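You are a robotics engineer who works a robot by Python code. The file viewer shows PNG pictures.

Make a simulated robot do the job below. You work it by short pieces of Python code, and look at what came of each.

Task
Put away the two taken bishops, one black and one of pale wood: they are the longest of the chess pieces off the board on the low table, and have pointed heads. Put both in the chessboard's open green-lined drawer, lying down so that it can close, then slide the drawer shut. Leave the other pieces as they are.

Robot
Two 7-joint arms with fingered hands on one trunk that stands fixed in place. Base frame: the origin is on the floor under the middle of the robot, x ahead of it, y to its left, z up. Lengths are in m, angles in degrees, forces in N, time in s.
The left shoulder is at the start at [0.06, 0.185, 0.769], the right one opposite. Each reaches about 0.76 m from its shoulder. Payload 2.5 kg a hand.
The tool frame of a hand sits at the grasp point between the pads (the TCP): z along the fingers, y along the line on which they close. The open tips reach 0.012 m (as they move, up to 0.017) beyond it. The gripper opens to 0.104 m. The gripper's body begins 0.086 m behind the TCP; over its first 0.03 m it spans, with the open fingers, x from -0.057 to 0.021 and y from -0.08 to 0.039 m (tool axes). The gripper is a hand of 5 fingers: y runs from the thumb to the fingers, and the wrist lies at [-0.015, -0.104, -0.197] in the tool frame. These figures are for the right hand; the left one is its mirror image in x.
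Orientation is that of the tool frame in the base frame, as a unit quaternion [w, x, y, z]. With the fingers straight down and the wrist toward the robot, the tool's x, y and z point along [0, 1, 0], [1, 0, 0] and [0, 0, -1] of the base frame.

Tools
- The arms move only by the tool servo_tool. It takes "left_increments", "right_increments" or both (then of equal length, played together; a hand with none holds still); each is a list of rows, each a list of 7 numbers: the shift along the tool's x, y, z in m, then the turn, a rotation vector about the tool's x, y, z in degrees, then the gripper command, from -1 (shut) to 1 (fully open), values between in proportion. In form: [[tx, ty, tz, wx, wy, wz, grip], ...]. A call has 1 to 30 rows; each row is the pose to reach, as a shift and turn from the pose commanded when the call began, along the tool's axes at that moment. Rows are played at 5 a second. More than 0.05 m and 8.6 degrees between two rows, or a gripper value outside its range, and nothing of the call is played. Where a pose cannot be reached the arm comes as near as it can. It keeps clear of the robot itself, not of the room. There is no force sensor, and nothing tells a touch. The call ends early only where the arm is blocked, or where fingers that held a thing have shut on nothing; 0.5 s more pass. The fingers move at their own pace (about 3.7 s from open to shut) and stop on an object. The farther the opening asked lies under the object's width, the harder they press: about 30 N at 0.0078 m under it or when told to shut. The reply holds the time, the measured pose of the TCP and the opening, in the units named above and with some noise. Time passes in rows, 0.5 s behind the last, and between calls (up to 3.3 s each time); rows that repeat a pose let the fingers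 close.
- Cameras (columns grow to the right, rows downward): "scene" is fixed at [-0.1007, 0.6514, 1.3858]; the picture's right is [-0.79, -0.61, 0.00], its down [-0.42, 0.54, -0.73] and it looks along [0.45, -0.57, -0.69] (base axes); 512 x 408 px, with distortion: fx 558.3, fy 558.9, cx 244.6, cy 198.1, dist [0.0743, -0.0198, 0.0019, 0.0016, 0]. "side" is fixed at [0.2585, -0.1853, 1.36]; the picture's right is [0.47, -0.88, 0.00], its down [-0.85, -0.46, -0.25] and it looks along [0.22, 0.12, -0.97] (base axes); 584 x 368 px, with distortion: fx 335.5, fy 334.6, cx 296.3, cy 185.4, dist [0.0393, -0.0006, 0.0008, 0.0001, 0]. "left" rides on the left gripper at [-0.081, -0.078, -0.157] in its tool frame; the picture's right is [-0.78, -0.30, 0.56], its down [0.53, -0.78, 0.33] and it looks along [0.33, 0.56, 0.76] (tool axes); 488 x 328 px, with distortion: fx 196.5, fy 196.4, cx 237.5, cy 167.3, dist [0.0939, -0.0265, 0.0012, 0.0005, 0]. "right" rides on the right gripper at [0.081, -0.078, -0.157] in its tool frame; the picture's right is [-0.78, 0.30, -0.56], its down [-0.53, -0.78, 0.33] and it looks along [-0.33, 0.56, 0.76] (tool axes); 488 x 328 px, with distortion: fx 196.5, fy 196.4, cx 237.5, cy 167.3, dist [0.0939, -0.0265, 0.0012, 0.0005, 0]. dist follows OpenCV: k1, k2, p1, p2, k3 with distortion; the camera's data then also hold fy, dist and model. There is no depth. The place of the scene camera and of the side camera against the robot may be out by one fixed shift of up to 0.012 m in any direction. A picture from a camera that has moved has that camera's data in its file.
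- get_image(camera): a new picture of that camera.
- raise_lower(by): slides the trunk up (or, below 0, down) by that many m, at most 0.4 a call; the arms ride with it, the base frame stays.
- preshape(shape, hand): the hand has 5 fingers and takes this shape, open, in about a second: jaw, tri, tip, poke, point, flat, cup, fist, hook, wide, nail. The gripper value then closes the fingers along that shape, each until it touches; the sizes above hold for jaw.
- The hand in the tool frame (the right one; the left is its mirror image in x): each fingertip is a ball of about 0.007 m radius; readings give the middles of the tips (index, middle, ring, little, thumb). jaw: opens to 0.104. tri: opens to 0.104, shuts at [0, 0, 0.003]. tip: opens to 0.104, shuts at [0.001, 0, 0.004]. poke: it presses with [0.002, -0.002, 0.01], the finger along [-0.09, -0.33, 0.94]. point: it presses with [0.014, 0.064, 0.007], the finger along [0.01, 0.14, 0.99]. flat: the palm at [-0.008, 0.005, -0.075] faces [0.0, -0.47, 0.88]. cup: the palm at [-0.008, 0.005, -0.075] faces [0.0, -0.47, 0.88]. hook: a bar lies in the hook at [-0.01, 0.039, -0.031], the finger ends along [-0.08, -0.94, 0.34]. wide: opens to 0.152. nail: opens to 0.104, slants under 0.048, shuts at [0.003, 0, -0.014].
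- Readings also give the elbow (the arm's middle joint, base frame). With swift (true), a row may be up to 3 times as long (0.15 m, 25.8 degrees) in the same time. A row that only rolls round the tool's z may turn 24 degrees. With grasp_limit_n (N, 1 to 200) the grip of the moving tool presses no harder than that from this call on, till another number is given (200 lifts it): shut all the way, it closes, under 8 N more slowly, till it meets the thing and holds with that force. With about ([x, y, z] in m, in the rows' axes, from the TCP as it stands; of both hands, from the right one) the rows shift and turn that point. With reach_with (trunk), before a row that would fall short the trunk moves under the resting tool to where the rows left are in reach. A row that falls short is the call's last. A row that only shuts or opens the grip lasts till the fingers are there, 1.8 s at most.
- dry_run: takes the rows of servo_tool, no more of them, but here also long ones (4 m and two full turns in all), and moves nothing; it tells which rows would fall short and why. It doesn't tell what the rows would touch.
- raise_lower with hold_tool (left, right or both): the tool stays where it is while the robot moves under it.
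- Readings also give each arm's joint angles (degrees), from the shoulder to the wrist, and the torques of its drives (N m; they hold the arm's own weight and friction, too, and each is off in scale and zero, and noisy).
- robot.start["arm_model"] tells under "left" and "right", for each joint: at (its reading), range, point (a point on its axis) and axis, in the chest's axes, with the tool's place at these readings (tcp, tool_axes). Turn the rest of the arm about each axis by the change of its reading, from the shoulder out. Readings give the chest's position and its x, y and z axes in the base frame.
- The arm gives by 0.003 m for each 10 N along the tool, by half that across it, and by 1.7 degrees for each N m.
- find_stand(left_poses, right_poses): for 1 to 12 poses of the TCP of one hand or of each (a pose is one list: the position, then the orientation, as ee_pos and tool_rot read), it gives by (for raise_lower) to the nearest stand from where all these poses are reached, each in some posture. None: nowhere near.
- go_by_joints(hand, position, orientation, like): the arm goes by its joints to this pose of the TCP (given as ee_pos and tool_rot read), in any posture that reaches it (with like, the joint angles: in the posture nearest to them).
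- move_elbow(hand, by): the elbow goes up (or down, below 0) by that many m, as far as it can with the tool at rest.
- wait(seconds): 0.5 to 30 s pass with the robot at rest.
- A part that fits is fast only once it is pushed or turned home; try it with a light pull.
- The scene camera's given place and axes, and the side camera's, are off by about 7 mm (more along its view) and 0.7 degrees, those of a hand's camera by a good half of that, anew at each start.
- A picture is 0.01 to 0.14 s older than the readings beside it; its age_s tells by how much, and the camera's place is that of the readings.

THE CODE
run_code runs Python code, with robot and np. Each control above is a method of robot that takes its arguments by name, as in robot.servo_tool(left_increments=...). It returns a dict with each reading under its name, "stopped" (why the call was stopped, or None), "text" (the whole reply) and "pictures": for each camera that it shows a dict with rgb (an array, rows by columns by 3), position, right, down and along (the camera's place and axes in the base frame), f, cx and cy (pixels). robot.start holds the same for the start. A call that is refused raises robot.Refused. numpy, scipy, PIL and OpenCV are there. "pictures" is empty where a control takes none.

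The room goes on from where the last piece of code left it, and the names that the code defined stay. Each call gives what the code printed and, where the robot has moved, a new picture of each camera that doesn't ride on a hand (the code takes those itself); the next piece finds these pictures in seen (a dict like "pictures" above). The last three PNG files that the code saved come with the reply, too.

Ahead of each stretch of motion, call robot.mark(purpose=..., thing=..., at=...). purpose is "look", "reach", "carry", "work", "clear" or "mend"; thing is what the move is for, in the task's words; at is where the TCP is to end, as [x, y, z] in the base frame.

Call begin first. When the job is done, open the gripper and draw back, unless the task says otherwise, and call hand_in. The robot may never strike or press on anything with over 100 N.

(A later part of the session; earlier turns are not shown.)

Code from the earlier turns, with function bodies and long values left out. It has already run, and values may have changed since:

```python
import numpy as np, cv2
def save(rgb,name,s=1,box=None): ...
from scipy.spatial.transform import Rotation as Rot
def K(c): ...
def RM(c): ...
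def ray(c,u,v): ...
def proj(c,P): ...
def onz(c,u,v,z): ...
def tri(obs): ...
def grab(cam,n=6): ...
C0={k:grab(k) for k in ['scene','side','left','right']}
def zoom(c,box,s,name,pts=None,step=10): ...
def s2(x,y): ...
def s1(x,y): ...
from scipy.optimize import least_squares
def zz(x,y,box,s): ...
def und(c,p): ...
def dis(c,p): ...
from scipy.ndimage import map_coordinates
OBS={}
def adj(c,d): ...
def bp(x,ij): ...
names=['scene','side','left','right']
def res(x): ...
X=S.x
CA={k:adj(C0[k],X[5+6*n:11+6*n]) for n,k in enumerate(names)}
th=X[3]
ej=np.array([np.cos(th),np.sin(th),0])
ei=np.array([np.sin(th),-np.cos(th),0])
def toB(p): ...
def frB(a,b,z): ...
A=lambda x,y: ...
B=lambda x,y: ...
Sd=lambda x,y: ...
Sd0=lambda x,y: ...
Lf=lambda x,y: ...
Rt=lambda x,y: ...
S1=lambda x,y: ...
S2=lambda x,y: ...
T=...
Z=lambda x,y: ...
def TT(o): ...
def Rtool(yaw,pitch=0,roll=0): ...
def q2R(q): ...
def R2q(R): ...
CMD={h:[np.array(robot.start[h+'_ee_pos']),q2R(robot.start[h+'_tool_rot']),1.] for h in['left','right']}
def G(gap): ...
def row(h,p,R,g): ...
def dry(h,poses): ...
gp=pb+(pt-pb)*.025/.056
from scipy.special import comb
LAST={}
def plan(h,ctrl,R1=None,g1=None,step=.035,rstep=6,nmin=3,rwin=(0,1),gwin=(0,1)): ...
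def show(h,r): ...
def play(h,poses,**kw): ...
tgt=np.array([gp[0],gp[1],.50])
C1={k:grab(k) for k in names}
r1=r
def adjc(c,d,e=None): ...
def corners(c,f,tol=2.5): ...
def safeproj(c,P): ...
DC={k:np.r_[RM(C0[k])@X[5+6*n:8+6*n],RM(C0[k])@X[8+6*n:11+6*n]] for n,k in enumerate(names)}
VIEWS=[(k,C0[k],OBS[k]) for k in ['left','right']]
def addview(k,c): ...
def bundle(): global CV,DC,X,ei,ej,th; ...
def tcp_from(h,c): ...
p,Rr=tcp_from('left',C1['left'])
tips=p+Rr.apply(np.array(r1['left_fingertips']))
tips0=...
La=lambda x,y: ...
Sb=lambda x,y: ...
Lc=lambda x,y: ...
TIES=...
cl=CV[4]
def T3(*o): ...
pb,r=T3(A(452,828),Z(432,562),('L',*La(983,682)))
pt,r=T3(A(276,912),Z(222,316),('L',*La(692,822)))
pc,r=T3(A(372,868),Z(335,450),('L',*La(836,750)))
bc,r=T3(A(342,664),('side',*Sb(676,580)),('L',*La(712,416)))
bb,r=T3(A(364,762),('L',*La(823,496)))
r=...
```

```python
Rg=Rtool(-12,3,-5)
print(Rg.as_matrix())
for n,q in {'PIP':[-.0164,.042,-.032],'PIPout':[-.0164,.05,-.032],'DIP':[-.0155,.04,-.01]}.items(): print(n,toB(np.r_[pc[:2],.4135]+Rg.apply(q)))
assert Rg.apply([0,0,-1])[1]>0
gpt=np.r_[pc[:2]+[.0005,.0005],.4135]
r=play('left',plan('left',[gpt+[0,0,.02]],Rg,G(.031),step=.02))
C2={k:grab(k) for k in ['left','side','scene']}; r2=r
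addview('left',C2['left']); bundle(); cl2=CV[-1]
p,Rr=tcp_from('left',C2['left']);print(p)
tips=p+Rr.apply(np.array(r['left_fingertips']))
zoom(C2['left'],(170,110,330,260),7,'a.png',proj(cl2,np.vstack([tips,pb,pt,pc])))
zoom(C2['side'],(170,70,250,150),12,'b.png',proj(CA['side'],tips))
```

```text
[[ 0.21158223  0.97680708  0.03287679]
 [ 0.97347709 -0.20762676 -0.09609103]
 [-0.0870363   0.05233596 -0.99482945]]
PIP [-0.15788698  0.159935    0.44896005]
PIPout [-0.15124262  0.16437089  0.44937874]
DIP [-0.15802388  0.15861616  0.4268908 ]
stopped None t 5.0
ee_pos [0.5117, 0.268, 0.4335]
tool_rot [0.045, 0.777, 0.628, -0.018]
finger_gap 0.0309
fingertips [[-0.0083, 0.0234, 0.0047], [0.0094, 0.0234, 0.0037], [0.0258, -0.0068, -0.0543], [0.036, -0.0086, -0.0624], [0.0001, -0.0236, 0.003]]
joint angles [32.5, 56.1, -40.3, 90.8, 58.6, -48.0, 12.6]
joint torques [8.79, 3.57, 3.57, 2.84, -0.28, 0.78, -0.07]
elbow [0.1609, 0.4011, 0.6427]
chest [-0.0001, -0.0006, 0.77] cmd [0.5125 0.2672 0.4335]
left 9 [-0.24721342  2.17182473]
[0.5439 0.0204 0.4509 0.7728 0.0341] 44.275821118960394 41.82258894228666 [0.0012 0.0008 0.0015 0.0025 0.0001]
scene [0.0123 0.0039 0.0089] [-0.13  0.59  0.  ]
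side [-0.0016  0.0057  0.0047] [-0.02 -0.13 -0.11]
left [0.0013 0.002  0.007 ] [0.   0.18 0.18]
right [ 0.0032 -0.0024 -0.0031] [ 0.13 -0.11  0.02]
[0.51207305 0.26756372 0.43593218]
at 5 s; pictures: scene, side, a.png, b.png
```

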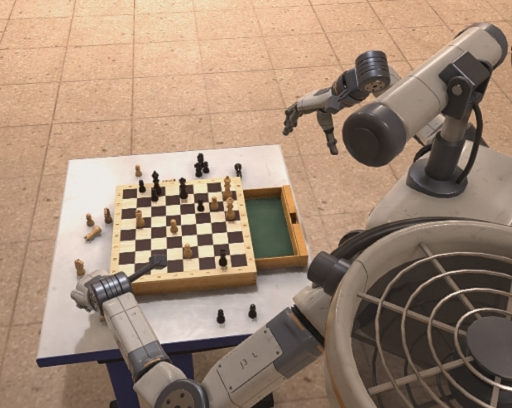

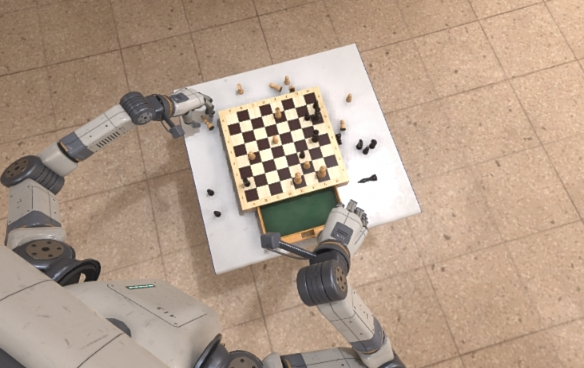

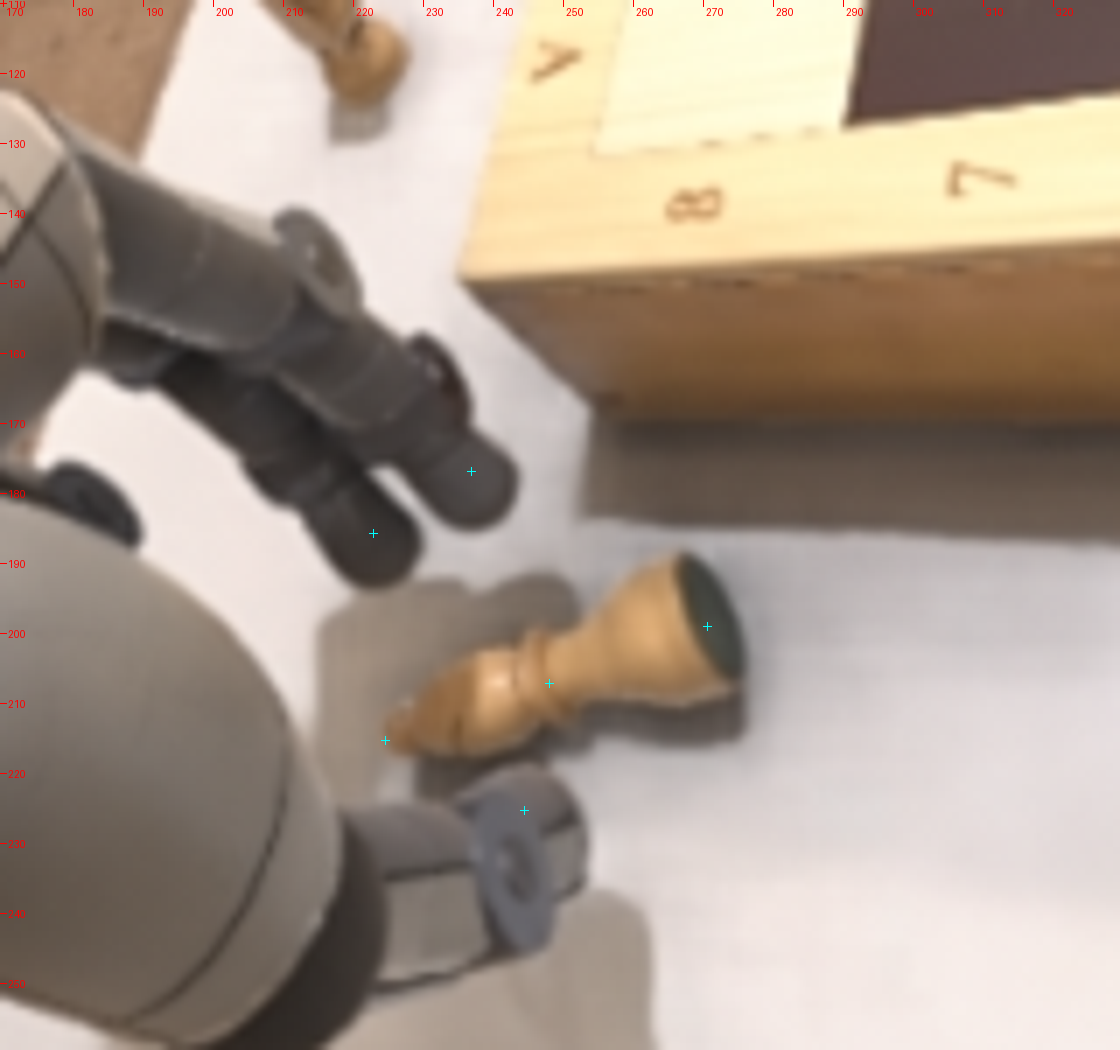

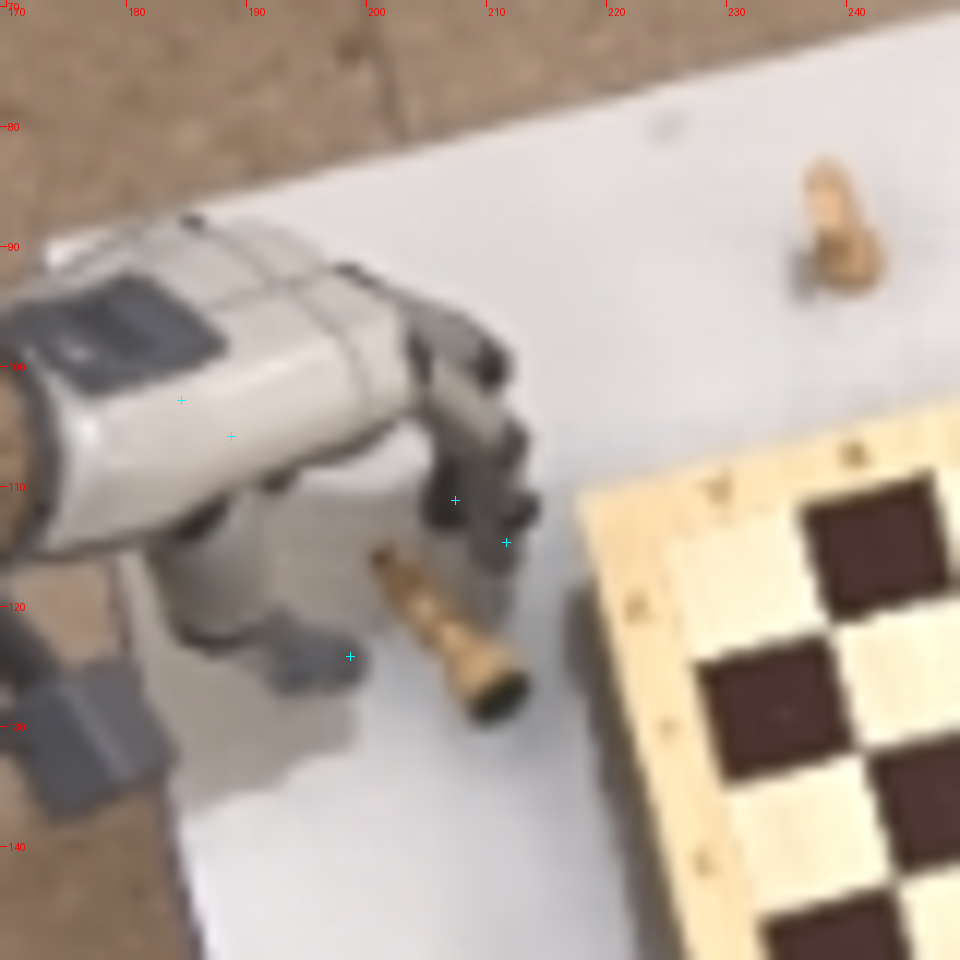

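```python
MOUNT={'left':(np.array([-.081,-.078,-.157]),np.array([[-.7765,-.2965,.556],[.535,-.777,.332],[.3335,.5553,.7618]])),
       'right':(np.array([.081,-.078,-.157]),np.array([[-.7765,.2965,-.556],[-.535,-.777,.332],[-.3335,.5553,.7618]]))}
def tcp_from(h,c):
    pt_,M=MOUNT[h]; Rn=Rot.from_matrix(RM(c).T@M); return c['position']-Rn.apply(pt_),Rn
def tipsof(h,c,r):
    p,Rr=tcp_from(h,c); return p+Rr.apply(np.array(r[h+'_fingertips']))
for c,r_ in [(C0,robot.start),(C1,r1),(C2,r2)]: print(tcp_from('left',c['left'])[0],r_['left_ee_pos'])
t0=tipsof('left',C0['left'],robot.start);t1=tipsof('left',C1['left'],r1);t2=tipsof('left',C2['left'],r2)
L2=lambda x,y: zz(x,y,(170,110),7)
TIES[:]= [('left',C1['left'],t1[0],La(534,467),.7),('left',C1['left'],t1[1],La(424,543),.7),('side',C1['side'],t1[0],Sb(505,503),.6),('side',C1['side'],t1[1],Sb(443,443),.6),
('left',C0['left'],t0[0],Lc(388,196),.8),('left',C0['left'],t0[1],Lc(323,248),.8),('left',C0['left'],t0[2],Lc(242,286),.8),('left',C2['left'],t2[0],L2(470,481),.7),('left',C2['left'],t2[1],L2(374,541),.7)]
bundle(); cl=CV[4]; cl2=CV[5]
p,Rr=tcp_from('left',adj(C2['left'],X[29+30:35+30])); print('tcp',p)
for n,o in {'base':[(CA['scene'],*A(452,828)[1:]),(cl,*La(983,682)),(cl2,*L2(709,618))],'tip':[(CA['scene'],*A(276,912)[1:]),(cl,*La(692,822)),(cl2,*L2(387,735))],'cb':[(CA['scene'],*A(364,762)[1:]),(cl,*La(823,496)),(cl2,*L2(592,416))],'ct':[(CA['scene'],*A(342,664)[1:]),(cl,*La(712,416)),(cl2,*L2(455,280))]}.items(): print(n,tri(o))
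# mirror image of the board's top corner gives the table height
o_,d_=ray(cl2,*L2(580,519)); ct=tri([(CA['scene'],*A(342,664)[1:]),(cl,*La(712,416)),(cl2,*L2(455,280))])[0]
s_=((ct-o_)[:2]@d_[:2])/(d_[:2]@d_[:2]); print((o_+s_*d_+ct)/2)
```

```text
[0.50041655 0.07752315 0.70472017] [0.5017, 0.0776, 0.7074]
[0.50857381 0.26833727 0.49897278] [0.5099, 0.2666, 0.501]
[0.51088466 0.26751291 0.43320825] [0.5117, 0.268, 0.4335]
[0.5429 0.0202 0.4484 0.7733 0.0341] 44.309228125671815 44.57493154896798 [0.0013 0.0008 0.0016 0.0025 0.0001]
scene [0.0136 0.0056 0.0098] [-0.14  0.57 -0.02]
side [-0.0015  0.0067  0.0064] [-0.05 -0.14 -0.14]
left [0.0033 0.0035 0.0082] [-0.01  0.18  0.15]
right [ 0.0021 -0.0009 -0.0017] [ 0.14 -0.13 -0.01]
tcp [0.51063894 0.26784823 0.43270152]
base (array([0.50193664, 0.24203471, 0.40984202]), [0.0002, 0.0003, 0.0001])
tip (array([0.52199145, 0.29250206, 0.40829552]), [0.0, 0.0001, 0.0001])
cb (array([0.54640801, 0.23842498, 0.40235246]), [0.0008, 0.0007, 0.0001])
ct (array([0.54540164, 0.23736935, 0.44821458]), [0.0005, 0.0005, 0.0])
[0.54355973 0.24474977 0.41858335]
at 5 s; pictures: none, as the robot has not moved
```

```python
gpt=np.array([.5127,.2662,.4137])
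ps=plan('left',[gpt],step=.012)
ps+=[(gpt,Rg,G(.031))]+[(gpt,Rg,-1.)]*2
r=play('left',ps,grasp_limit_n=8)
C3={k:grab(k) for k in ['left','side']}; r3=r
zoom(C3['left'],(170,110,330,260),7,'a.png',proj(adjc(C3['left'],DC['left']),tipsof('left',C3['left'],r)))
zoom(C3['side'],(170,70,250,150),12,'b.png')
```

```text
stopped None t 7.8
ee_pos [0.5116, 0.2659, 0.4132]
tool_rot [0.044, 0.777, 0.627, -0.017]
finger_gap 0.0083
fingertips [[-0.0095, 0.0088, 0.004], [0.0089, 0.0117, 0.004], [0.0249, -0.007, -0.0622], [0.0361, -0.0079, -0.0686], [-0.0001, -0.0136, 0.003]]
joint angles [31.2, 54.5, -41.0, 88.3, 57.6, -45.5, 11.6]
joint torques [9.33, 3.49, 3.63, 2.55, -0.22, 0.78, -0.1]
elbow [0.1613, 0.3981, 0.6322]
chest [-0.0001, -0.0006, 0.77] cmd [0.5127 0.2662 0.4137]
at 8 s; pictures: scene, side, a.png, b.png
```

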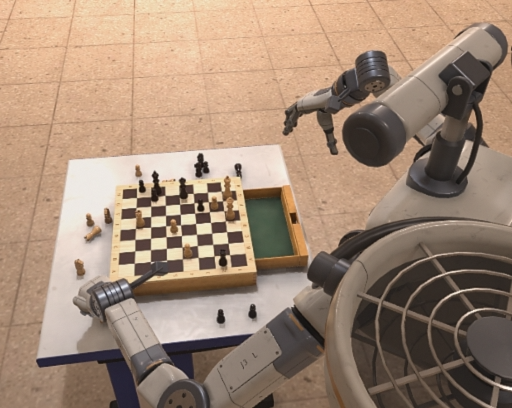

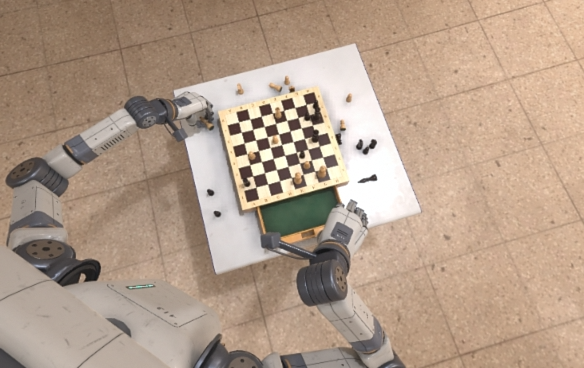

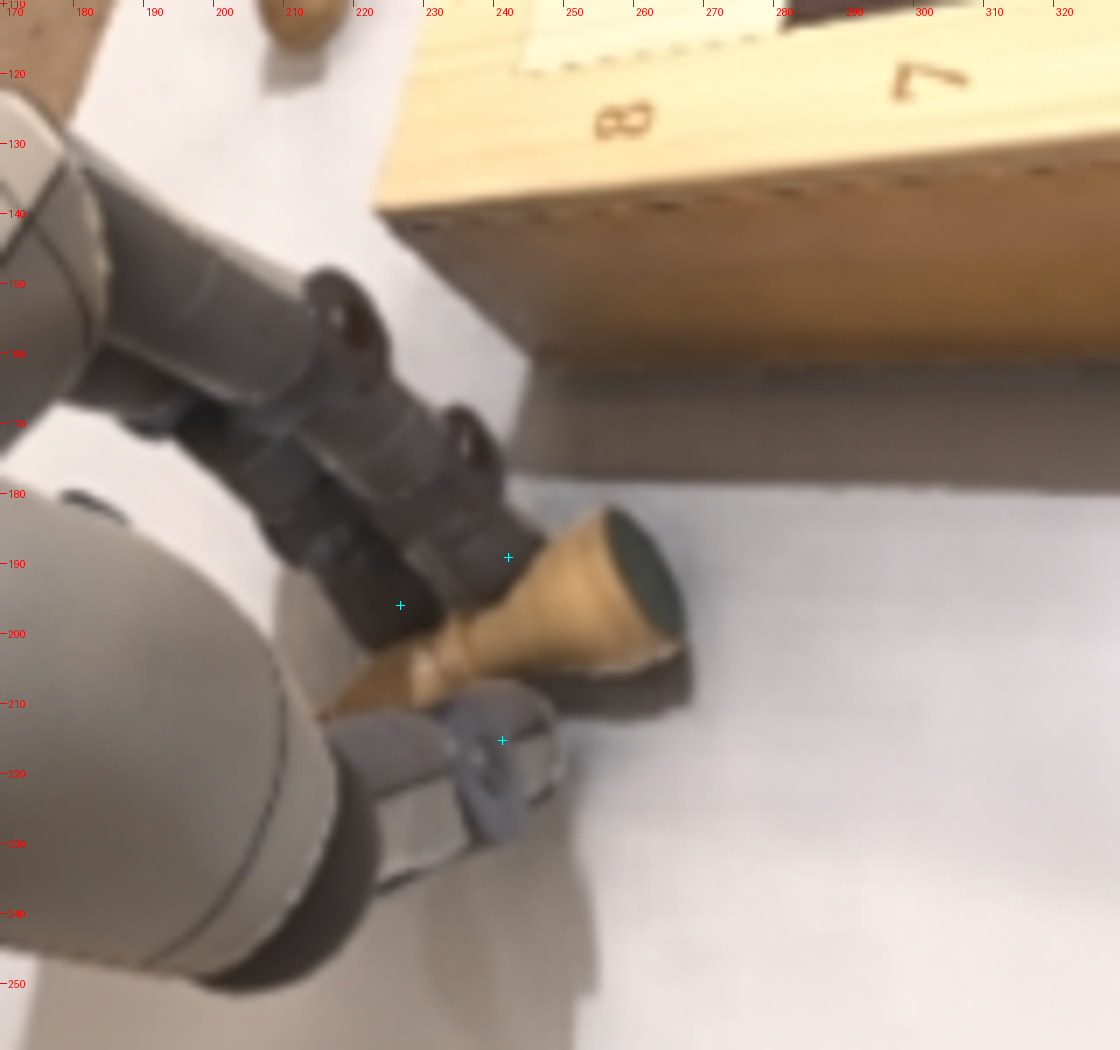

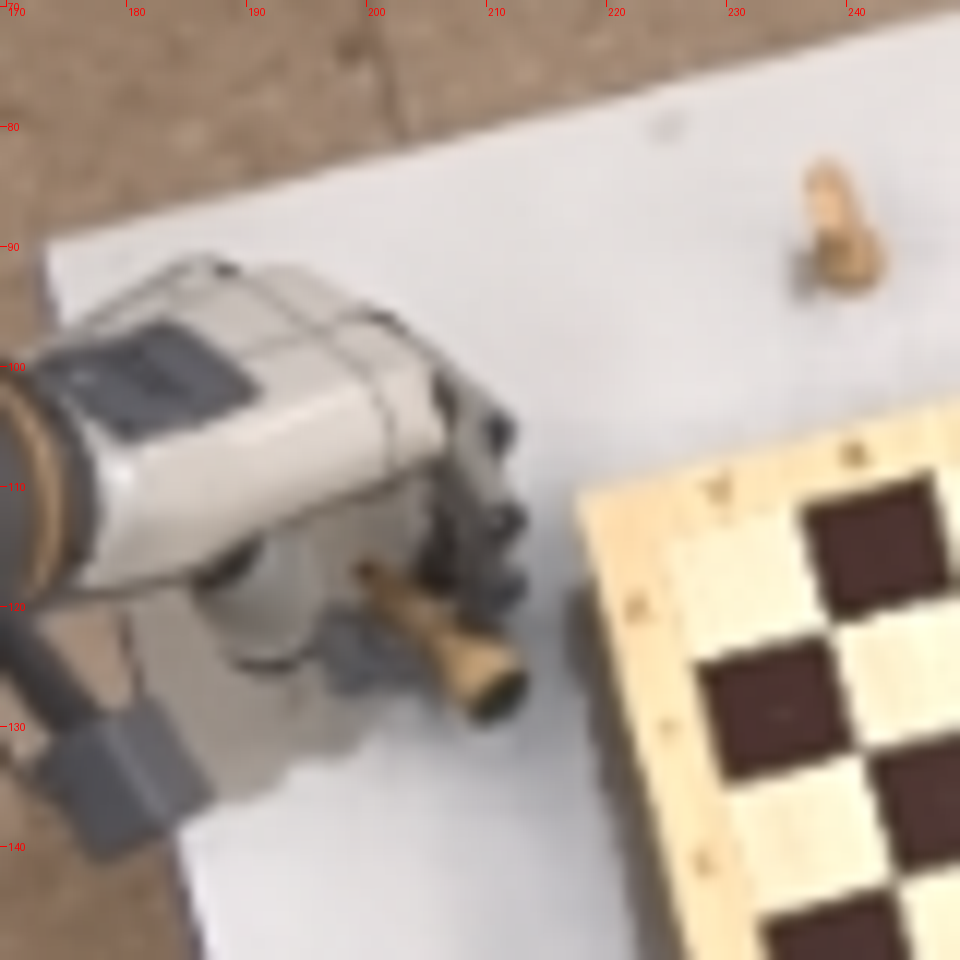

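```python
place1=frB(-.04,-.2035,.4245)
robot.mark(purpose='carry',thing='pale bishop',at=[float(v) for v in place1])
r=play('left',plan('left',[gpt+[-.001,.001,.03],gpt+[-.008,-.004,.06]],step=.02))
C4={k:grab(k) for k in ['left','side','scene']}; r4=r
zoom(C4['left'],(170,110,330,260),5,'a.png')
zoom(C4['scene'],(200,160,320,330),7,'b.png',proj(CA['scene'],[frB(a,b,z) for a in(-.105,.105) for b,z in[(-.155,.44),(-.252,.44),(-.273,.441),(-.273,.405)]]))
```

```text
stopped None t 9.1
ee_pos [0.5041, 0.263, 0.4739]
tool_rot [0.044, 0.777, 0.628, -0.017]
finger_gap 0.0081
fingertips [[-0.0095, 0.0088, 0.004], [0.0089, 0.0117, 0.004], [0.0253, -0.0048, -0.0647], [0.0378, -0.0055, -0.071], [-0.0001, -0.0136, 0.003]]
joint angles [34.1, 59.5, -38.1, 97.8, 59.4, -53.7, 16.6]
joint torques [9.8, 3.25, 3.73, 1.92, -0.18, 0.72, -0.12]
elbow [0.1576, 0.4108, 0.6544]
chest [-0.0001, -0.0006, 0.77] cmd [0.5047 0.2622 0.4737]
at 9 s; pictures: scene, side, a.png, b.png
```

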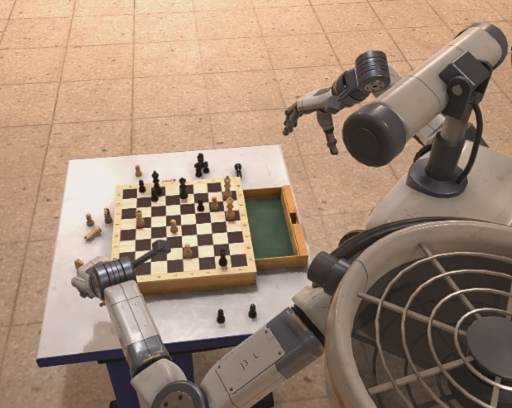

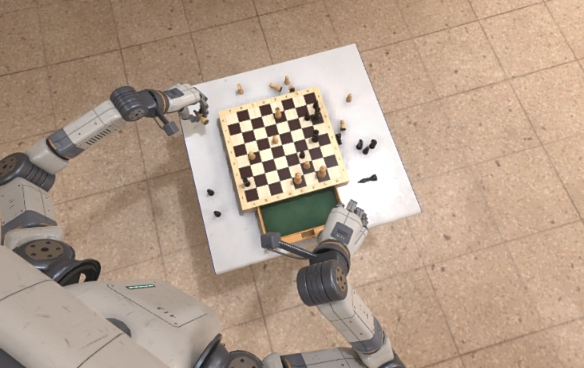

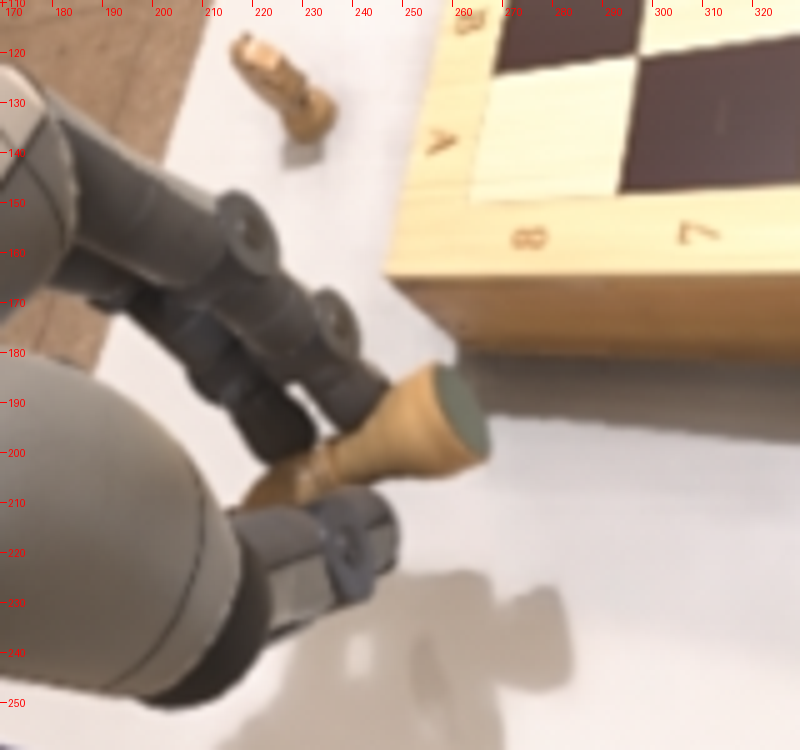

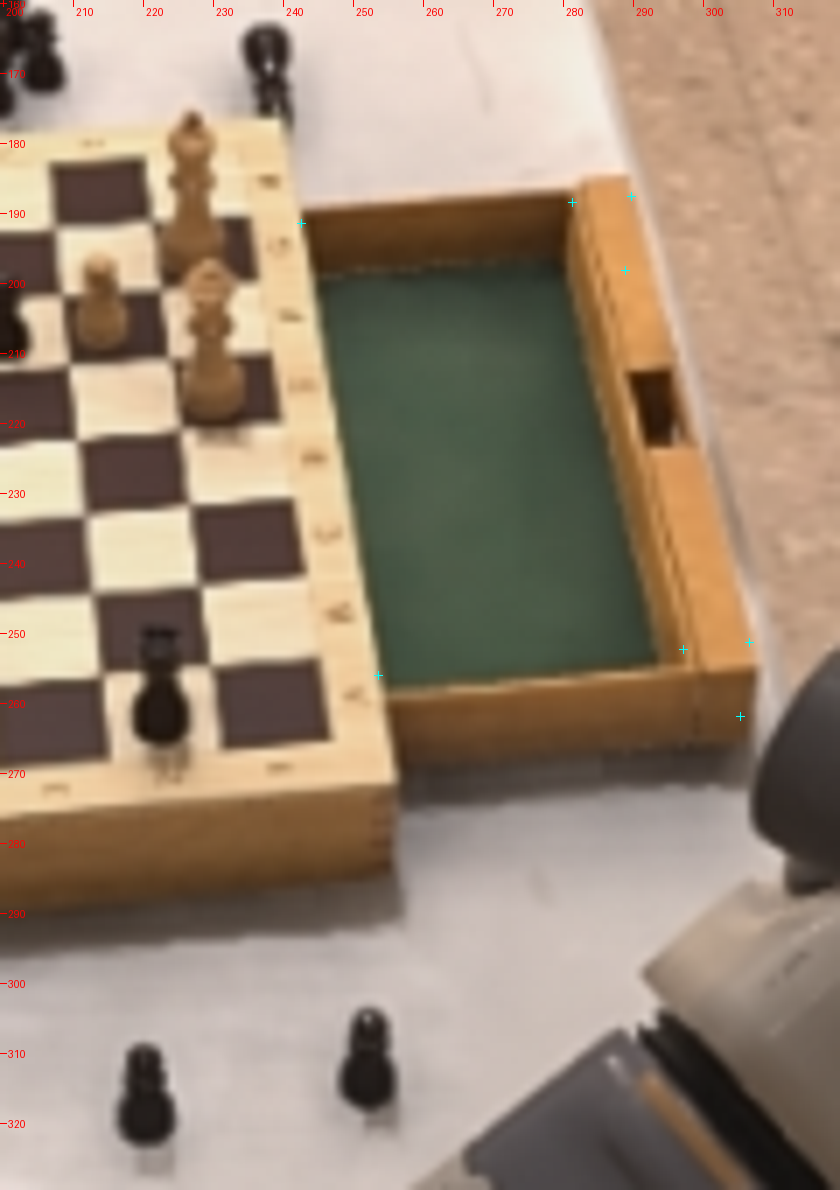

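```python
place1=frB(-.047,-.2045,.4245); Rp=Rtool(-35,3,-5)
ps=plan('left',[frB(-.2,.06,.55),frB(-.14,-.14,.55),frB(-.052,-.2045,.56),place1+[0,0,.045]],Rp,step=.04)
for q in ps: print(toB(q[0]).round(3))
t=dry('left',ps);print(t)
if t.startswith('every row'):
    robot.mark(purpose='carry',thing='pale bishop',at=[float(v) for v in place1])
    r=play('left',ps)
    C5={k:grab(k) for k in names}; r5=r
    zoom(C5['left'],(0,0,488,328),3,'a.png',step=20)
    zoom(C5['right'],(0,60,280,328),4,'b.png',step=20)
```

```text
[-0.199  0.13   0.483]
[-0.198  0.112  0.495]
[-0.194  0.089  0.506]
[-0.188  0.061  0.517]
[-0.18   0.03   0.526]
[-0.169 -0.004  0.533]
[-0.156 -0.038  0.539]
[-0.141 -0.073  0.542]
[-0.124 -0.106  0.543]
[-0.105 -0.137  0.54 ]
[-0.086 -0.165  0.534]
[-0.069 -0.186  0.522]
[-0.055 -0.199  0.504]
[-0.049 -0.204  0.484]
[-0.047 -0.204  0.47 ]
every row is in reach
left fingertips at the last pose, as now bent (base frame): [[0.365, -0.102, 0.466], [0.378, -0.089, 0.464], [0.374, -0.059, 0.531], [0.38, -0.048, 0.536], [0.352, -0.082, 0.465]]
stopped None t 12.5
ee_pos [0.3632, -0.0867, 0.4691]
tool_rot [0.041, 0.886, 0.46, -0.028]
finger_gap 0.0081
fingertips [[-0.0095, 0.0088, 0.004], [0.0089, 0.0117, 0.004], [0.0253, -0.0048, -0.0647], [0.0378, -0.0055, -0.071], [-0.0001, -0.0136, 0.003]]
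joint angles [43.0, 18.0, -69.4, 117.0, 23.9, -79.1, 47.7]
joint torques [8.6, -0.38, 2.67, 3.95, -0.48, 0.63, -0.13]
elbow [0.2438, 0.2502, 0.5822]
chest [-0.0001, -0.0006, 0.7695] cmd [ 0.3638 -0.089   0.4695]
at 13 s; pictures: scene, side, a.png, b.png
```

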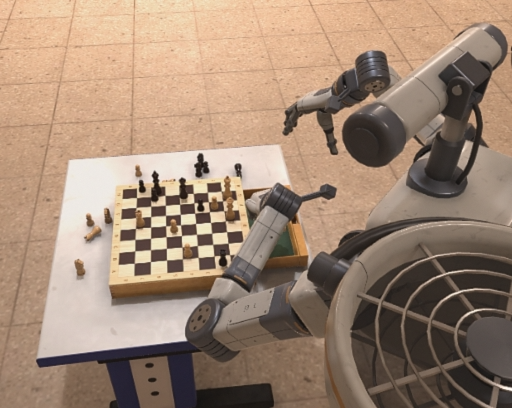

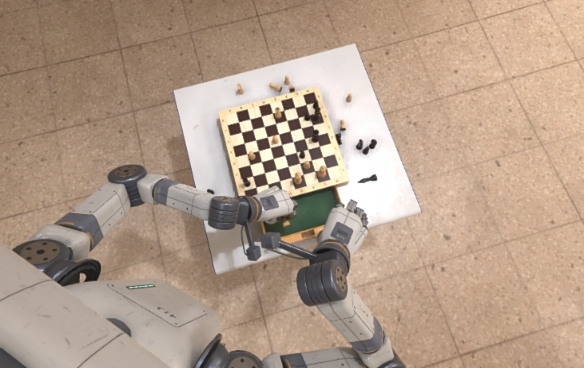

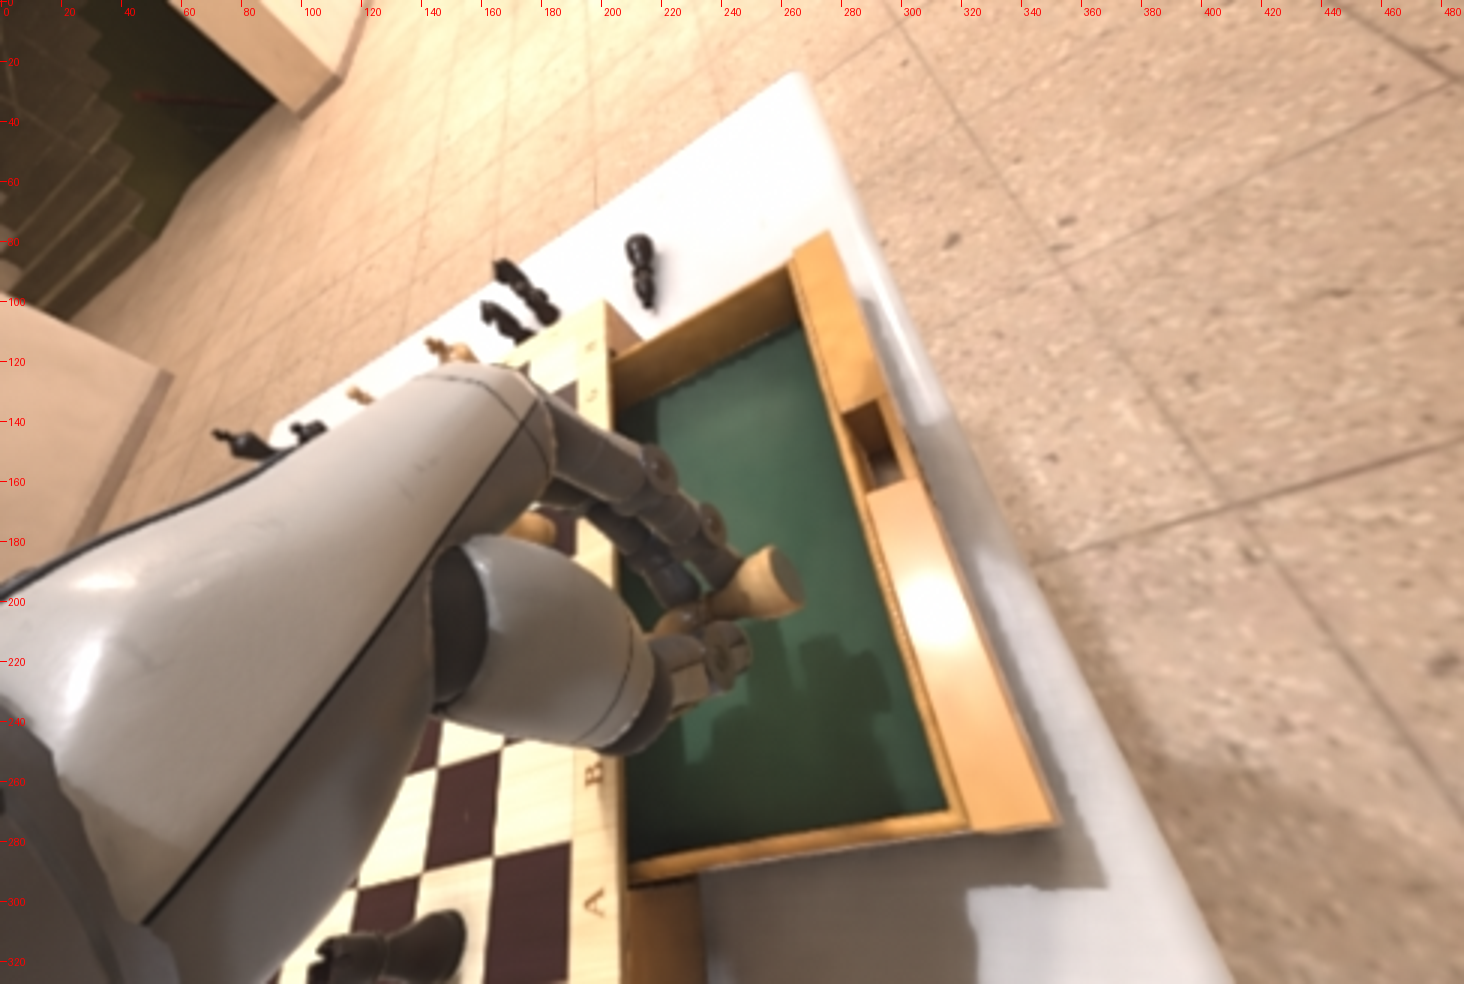

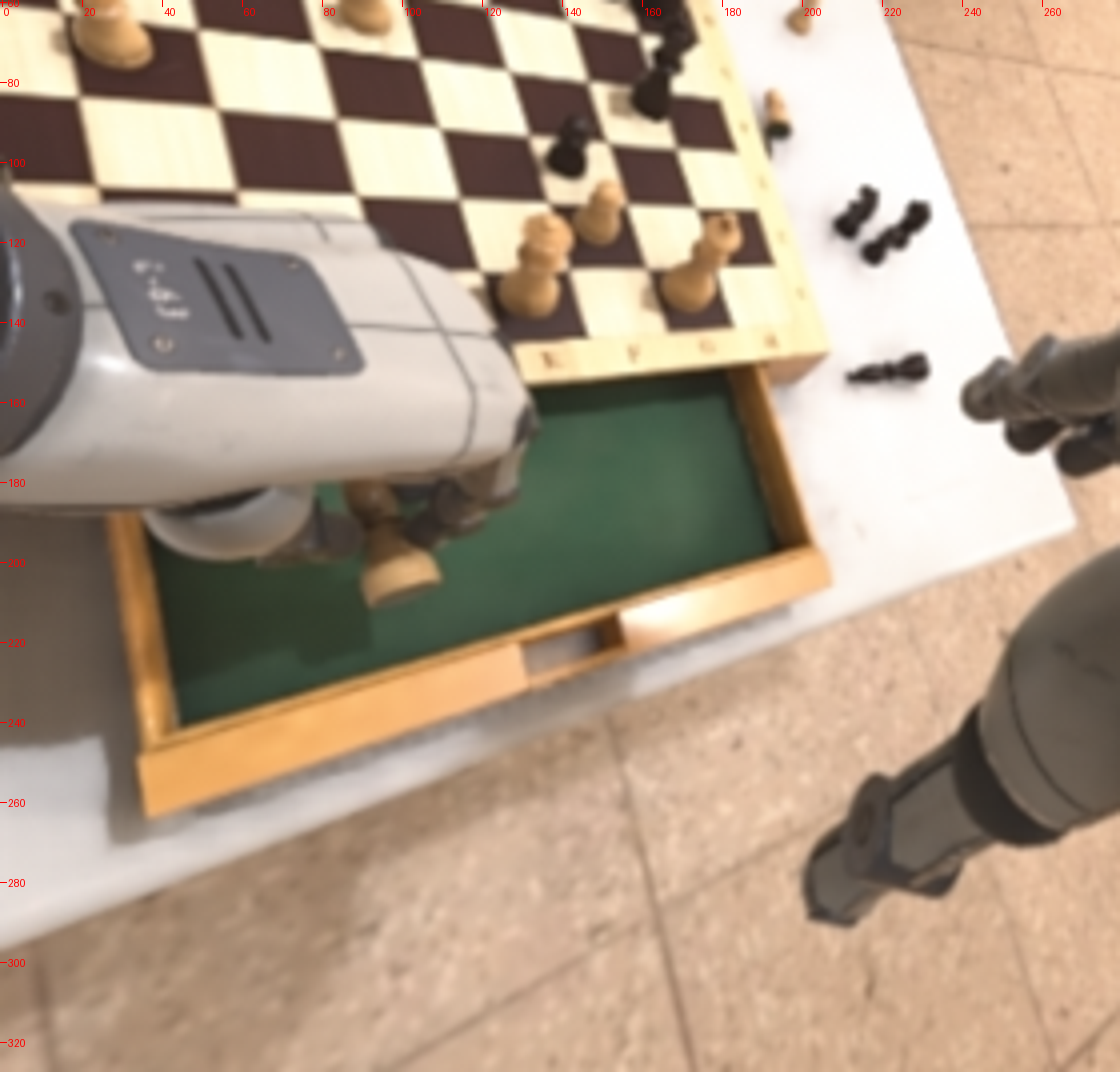

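```python
c5=adjc(C5['left'],DC['left']); L5=lambda x,y:(c5,*zz(x,y,(0,0),3))
def obs(o): return (CA[o[0]],o[1],o[2])
for z in [.402,.405,.408,.411,.414]:
    print(z,toB(onz(*obs(B(500,446)),z))[0].round(4),toB(onz(CA['right'],*zz(940,235,(0,130),5),z))[0].round(4),toB(onz(*L5(720,367),z))[0].round(4),toB(onz(*obs(Lf(1030,420)),z))[0].round(4))
for n,q in [('board nr',(604,299)),('drawer front r',(829,230)),('hole nl',(905,479)),('hole nr',(878,399)),('black tip',(649,307)),('black base',(639,246)),('tab nr',(797,68))]:
    p_,r_=tri([obs(o) for o in T[n]]+[L5(*q)]); print(n,p_.round(4),toB(p_).round(4),r_)
p_,r_=tri([obs(Rt(147,1057)),L5(1059,824),(CA['scene'],*zz(757,667,(200,160),7))]);print('front l',toB(p_),r_)
```

```text
0.402 0.1155 0.1103 0.1127 0.1125
0.405 0.1123 0.109 0.1095 0.1113
0.408 0.1092 0.1076 0.1063 0.1101
0.411 0.1061 0.1062 0.1031 0.1089
0.414 0.1029 0.1048 0.0998 0.1077
board nr [ 0.5387 -0.1956  0.4487] [ 0.1515 -0.1537  0.4487] [0.0004, 0.0015, 0.0021, 0.0005, 0.0018]
drawer front r [ 0.4273 -0.2509  0.4432] [ 0.1133 -0.2722  0.4432] [0.0005, 0.0003, 0.0008]
hole nl [ 0.3378 -0.1558  0.4404] [-0.0173 -0.2698  0.4404] [0.0006, 0.0021, 0.0007, 0.0028]
hole nr [ 0.3616 -0.1809  0.4418] [ 0.0173 -0.2703  0.4418] [0.0006, 0.0014, 0.0008, 0.0026]
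black tip [ 0.5595 -0.2205  0.407 ] [ 0.1839 -0.1563  0.407 ] [0.0005, 0.0012, 0.0009, 0.001]
black base [ 0.5977 -0.2608  0.4133] [ 0.2394 -0.1571  0.4133] [0.0007, 0.0003, 0.001, 0.0014, 0.0026]
tab nr [ 0.5702 -0.4165  0.4003] [ 0.3315 -0.2856  0.4003] [0.0007, 0.0021, 0.0007, 0.0023]
front l [-0.11594515 -0.27304856  0.44176968] [0.0011, 0.0011, 0.0]
at 13 s; pictures: none, as the robot has not moved
```

```python
place1=frB(-.047,-.2045,.4222)
r=play('left',plan('left',[place1],step=.016))
C6={k:grab(k) for k in ['left','right']}
zoom(C6['left'],(170,110,350,300),6,'a.png')
```

```text
stopped None t 13.8
ee_pos [0.3639, -0.0886, 0.4221]
tool_rot [0.042, 0.886, 0.46, -0.029]
finger_gap 0.0081
fingertips [[-0.0095, 0.0088, 0.004], [0.0089, 0.0117, 0.004], [0.0253, -0.0048, -0.0647], [0.0378, -0.0055, -0.071], [-0.0001, -0.0136, 0.003]]
joint angles [38.3, 18.7, -72.3, 111.5, 18.5, -71.1, 47.1]
joint torques [8.0, -0.8, 2.41, 4.07, -0.53, 0.66, -0.09]
elbow [0.2274, 0.2534, 0.5671]
chest [-0.0001, -0.0006, 0.7695] cmd [ 0.3638 -0.089   0.4222]
at 14 s; pictures: scene, side, a.png
```

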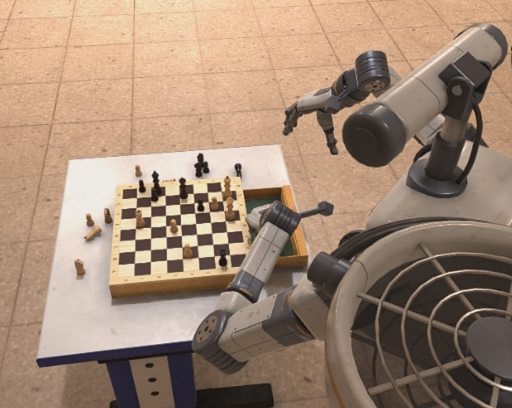

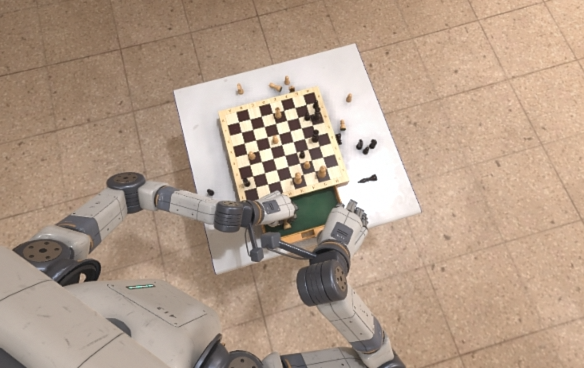

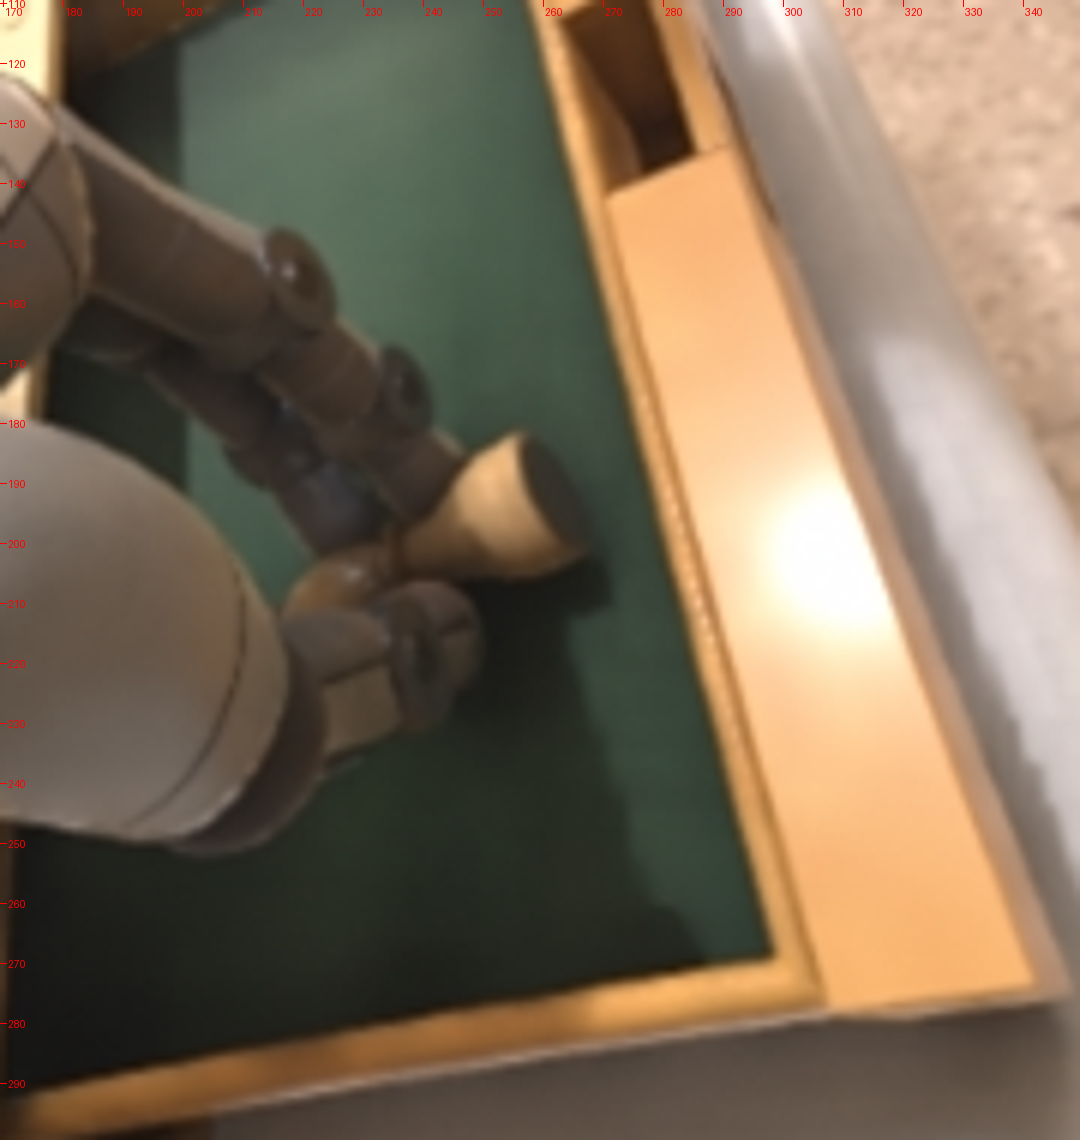

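```python
park=np.array([.33,.14,.58])
robot.mark(purpose='clear',thing='pale bishop',at=park.tolist())
g=G(.03)
ps=[(place1,Rp,g),(place1+[0,0,.006],Rp,g),(place1+[0,0,.02],Rp,g),(place1+[0,0,.04],Rp,g)]
keep=CMD['left']; CMD['left']=list(ps[-1])
ps+=plan('left',[place1+[-.005,0,.16],[.335,.02,.58],park],step=.045); CMD['left']=keep
t=dry('left',ps);print(t)
if t.startswith('every row'):
    r=play('left',ps)
    C7={k:grab(k) for k in names}; r7=r
    zoom(C7['left'],(0,0,488,328),2,'a.png',step=20)
    zoom(C7['right'],(0,60,280,328),4,'b.png',step=20)
```

```text
left hand would fall short: row 11, 12, 13 (row 11: joint 4 at its end (1 is at the shoulder); short by 0.026 m and 0.0 degrees; the last pose is in reach with the trunk moved by -0.05 m; with reach_with the robot looks for a place from which the rows are in reach)
left fingertips at the last pose, as now bent (base frame): [[0.331, 0.127, 0.577], [0.344, 0.14, 0.575], [0.34, 0.17, 0.642], [0.346, 0.18, 0.646], [0.318, 0.147, 0.576]]
at 14 s; pictures: scene, side
```

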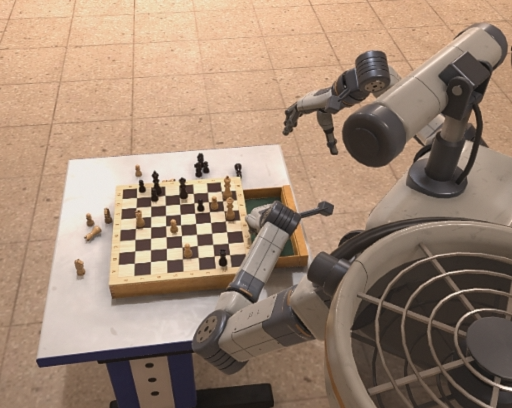

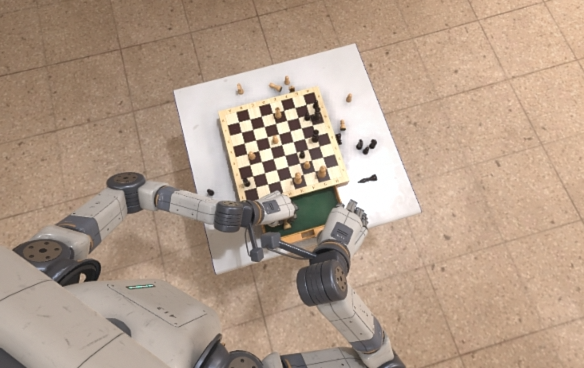

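```python
park=np.array([.39,.15,.57])
robot.mark(purpose='clear',thing='pale bishop',at=park.tolist())
g=G(.03)
ps=[(place1,Rp,g),(place1+[0,0,.006],Rp,g),(place1+[0,0,.02],Rp,g),(place1+[0,0,.04],Rp,g)]
keep=CMD['left']; CMD['left']=list(ps[-1])
ps+=plan('left',[place1+[-.005,0,.15],[.365,.0,.57],park],step=.045); CMD['left']=keep
for q in ps: print(toB(q[0]).round(3))
t=dry('left',ps);print(t)
if t.startswith('every row'):
    r=play('left',ps)
    C7={k:grab(k) for k in names}; r7=r
    zoom(C7['left'],(0,0,488,328),2,'a.png',step=20)
    zoom(C7['right'],(0,60,280,328),4,'b.png',step=20)
```

```text
[-0.047 -0.204  0.422]
[-0.047 -0.204  0.428]
[-0.047 -0.204  0.442]
[-0.047 -0.204  0.462]
[-0.048 -0.204  0.482]
[-0.054 -0.2    0.511]
[-0.07  -0.184  0.541]
[-0.094 -0.155  0.559]
[-0.121 -0.122  0.567]
[-0.147 -0.089  0.569]
[-0.17  -0.059  0.57 ]
[-0.188 -0.035  0.57 ]
[-0.2   -0.019  0.57 ]
every row is in reach
left fingertips at the last pose, as now bent (base frame): [[0.391, 0.137, 0.567], [0.404, 0.15, 0.565], [0.4, 0.18, 0.632], [0.406, 0.19, 0.636], [0.378, 0.157, 0.566]]
stopped None t 17.7
ee_pos [0.3882, 0.1484, 0.5691]
tool_rot [0.043, 0.886, 0.46, -0.029]
finger_gap 0.0297
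fingertips [[-0.0093, 0.0218, 0.0036], [0.0083, 0.0215, 0.0044], [0.0244, -0.0077, -0.0548], [0.0379, -0.0069, -0.0618], [0.0007, -0.0226, 0.0029]]
joint angles [36.5, 64.6, -31.3, 129.9, 71.5, -69.2, 19.1]
joint torques [7.81, 2.59, 3.12, 0.43, -0.24, 0.69, -0.17]
elbow [0.1497, 0.4248, 0.6806]
chest [0.0002, -0.0, 0.7698] cmd [0.39 0.15 0.57]
at 18 s; pictures: scene, side, a.png, b.png
```

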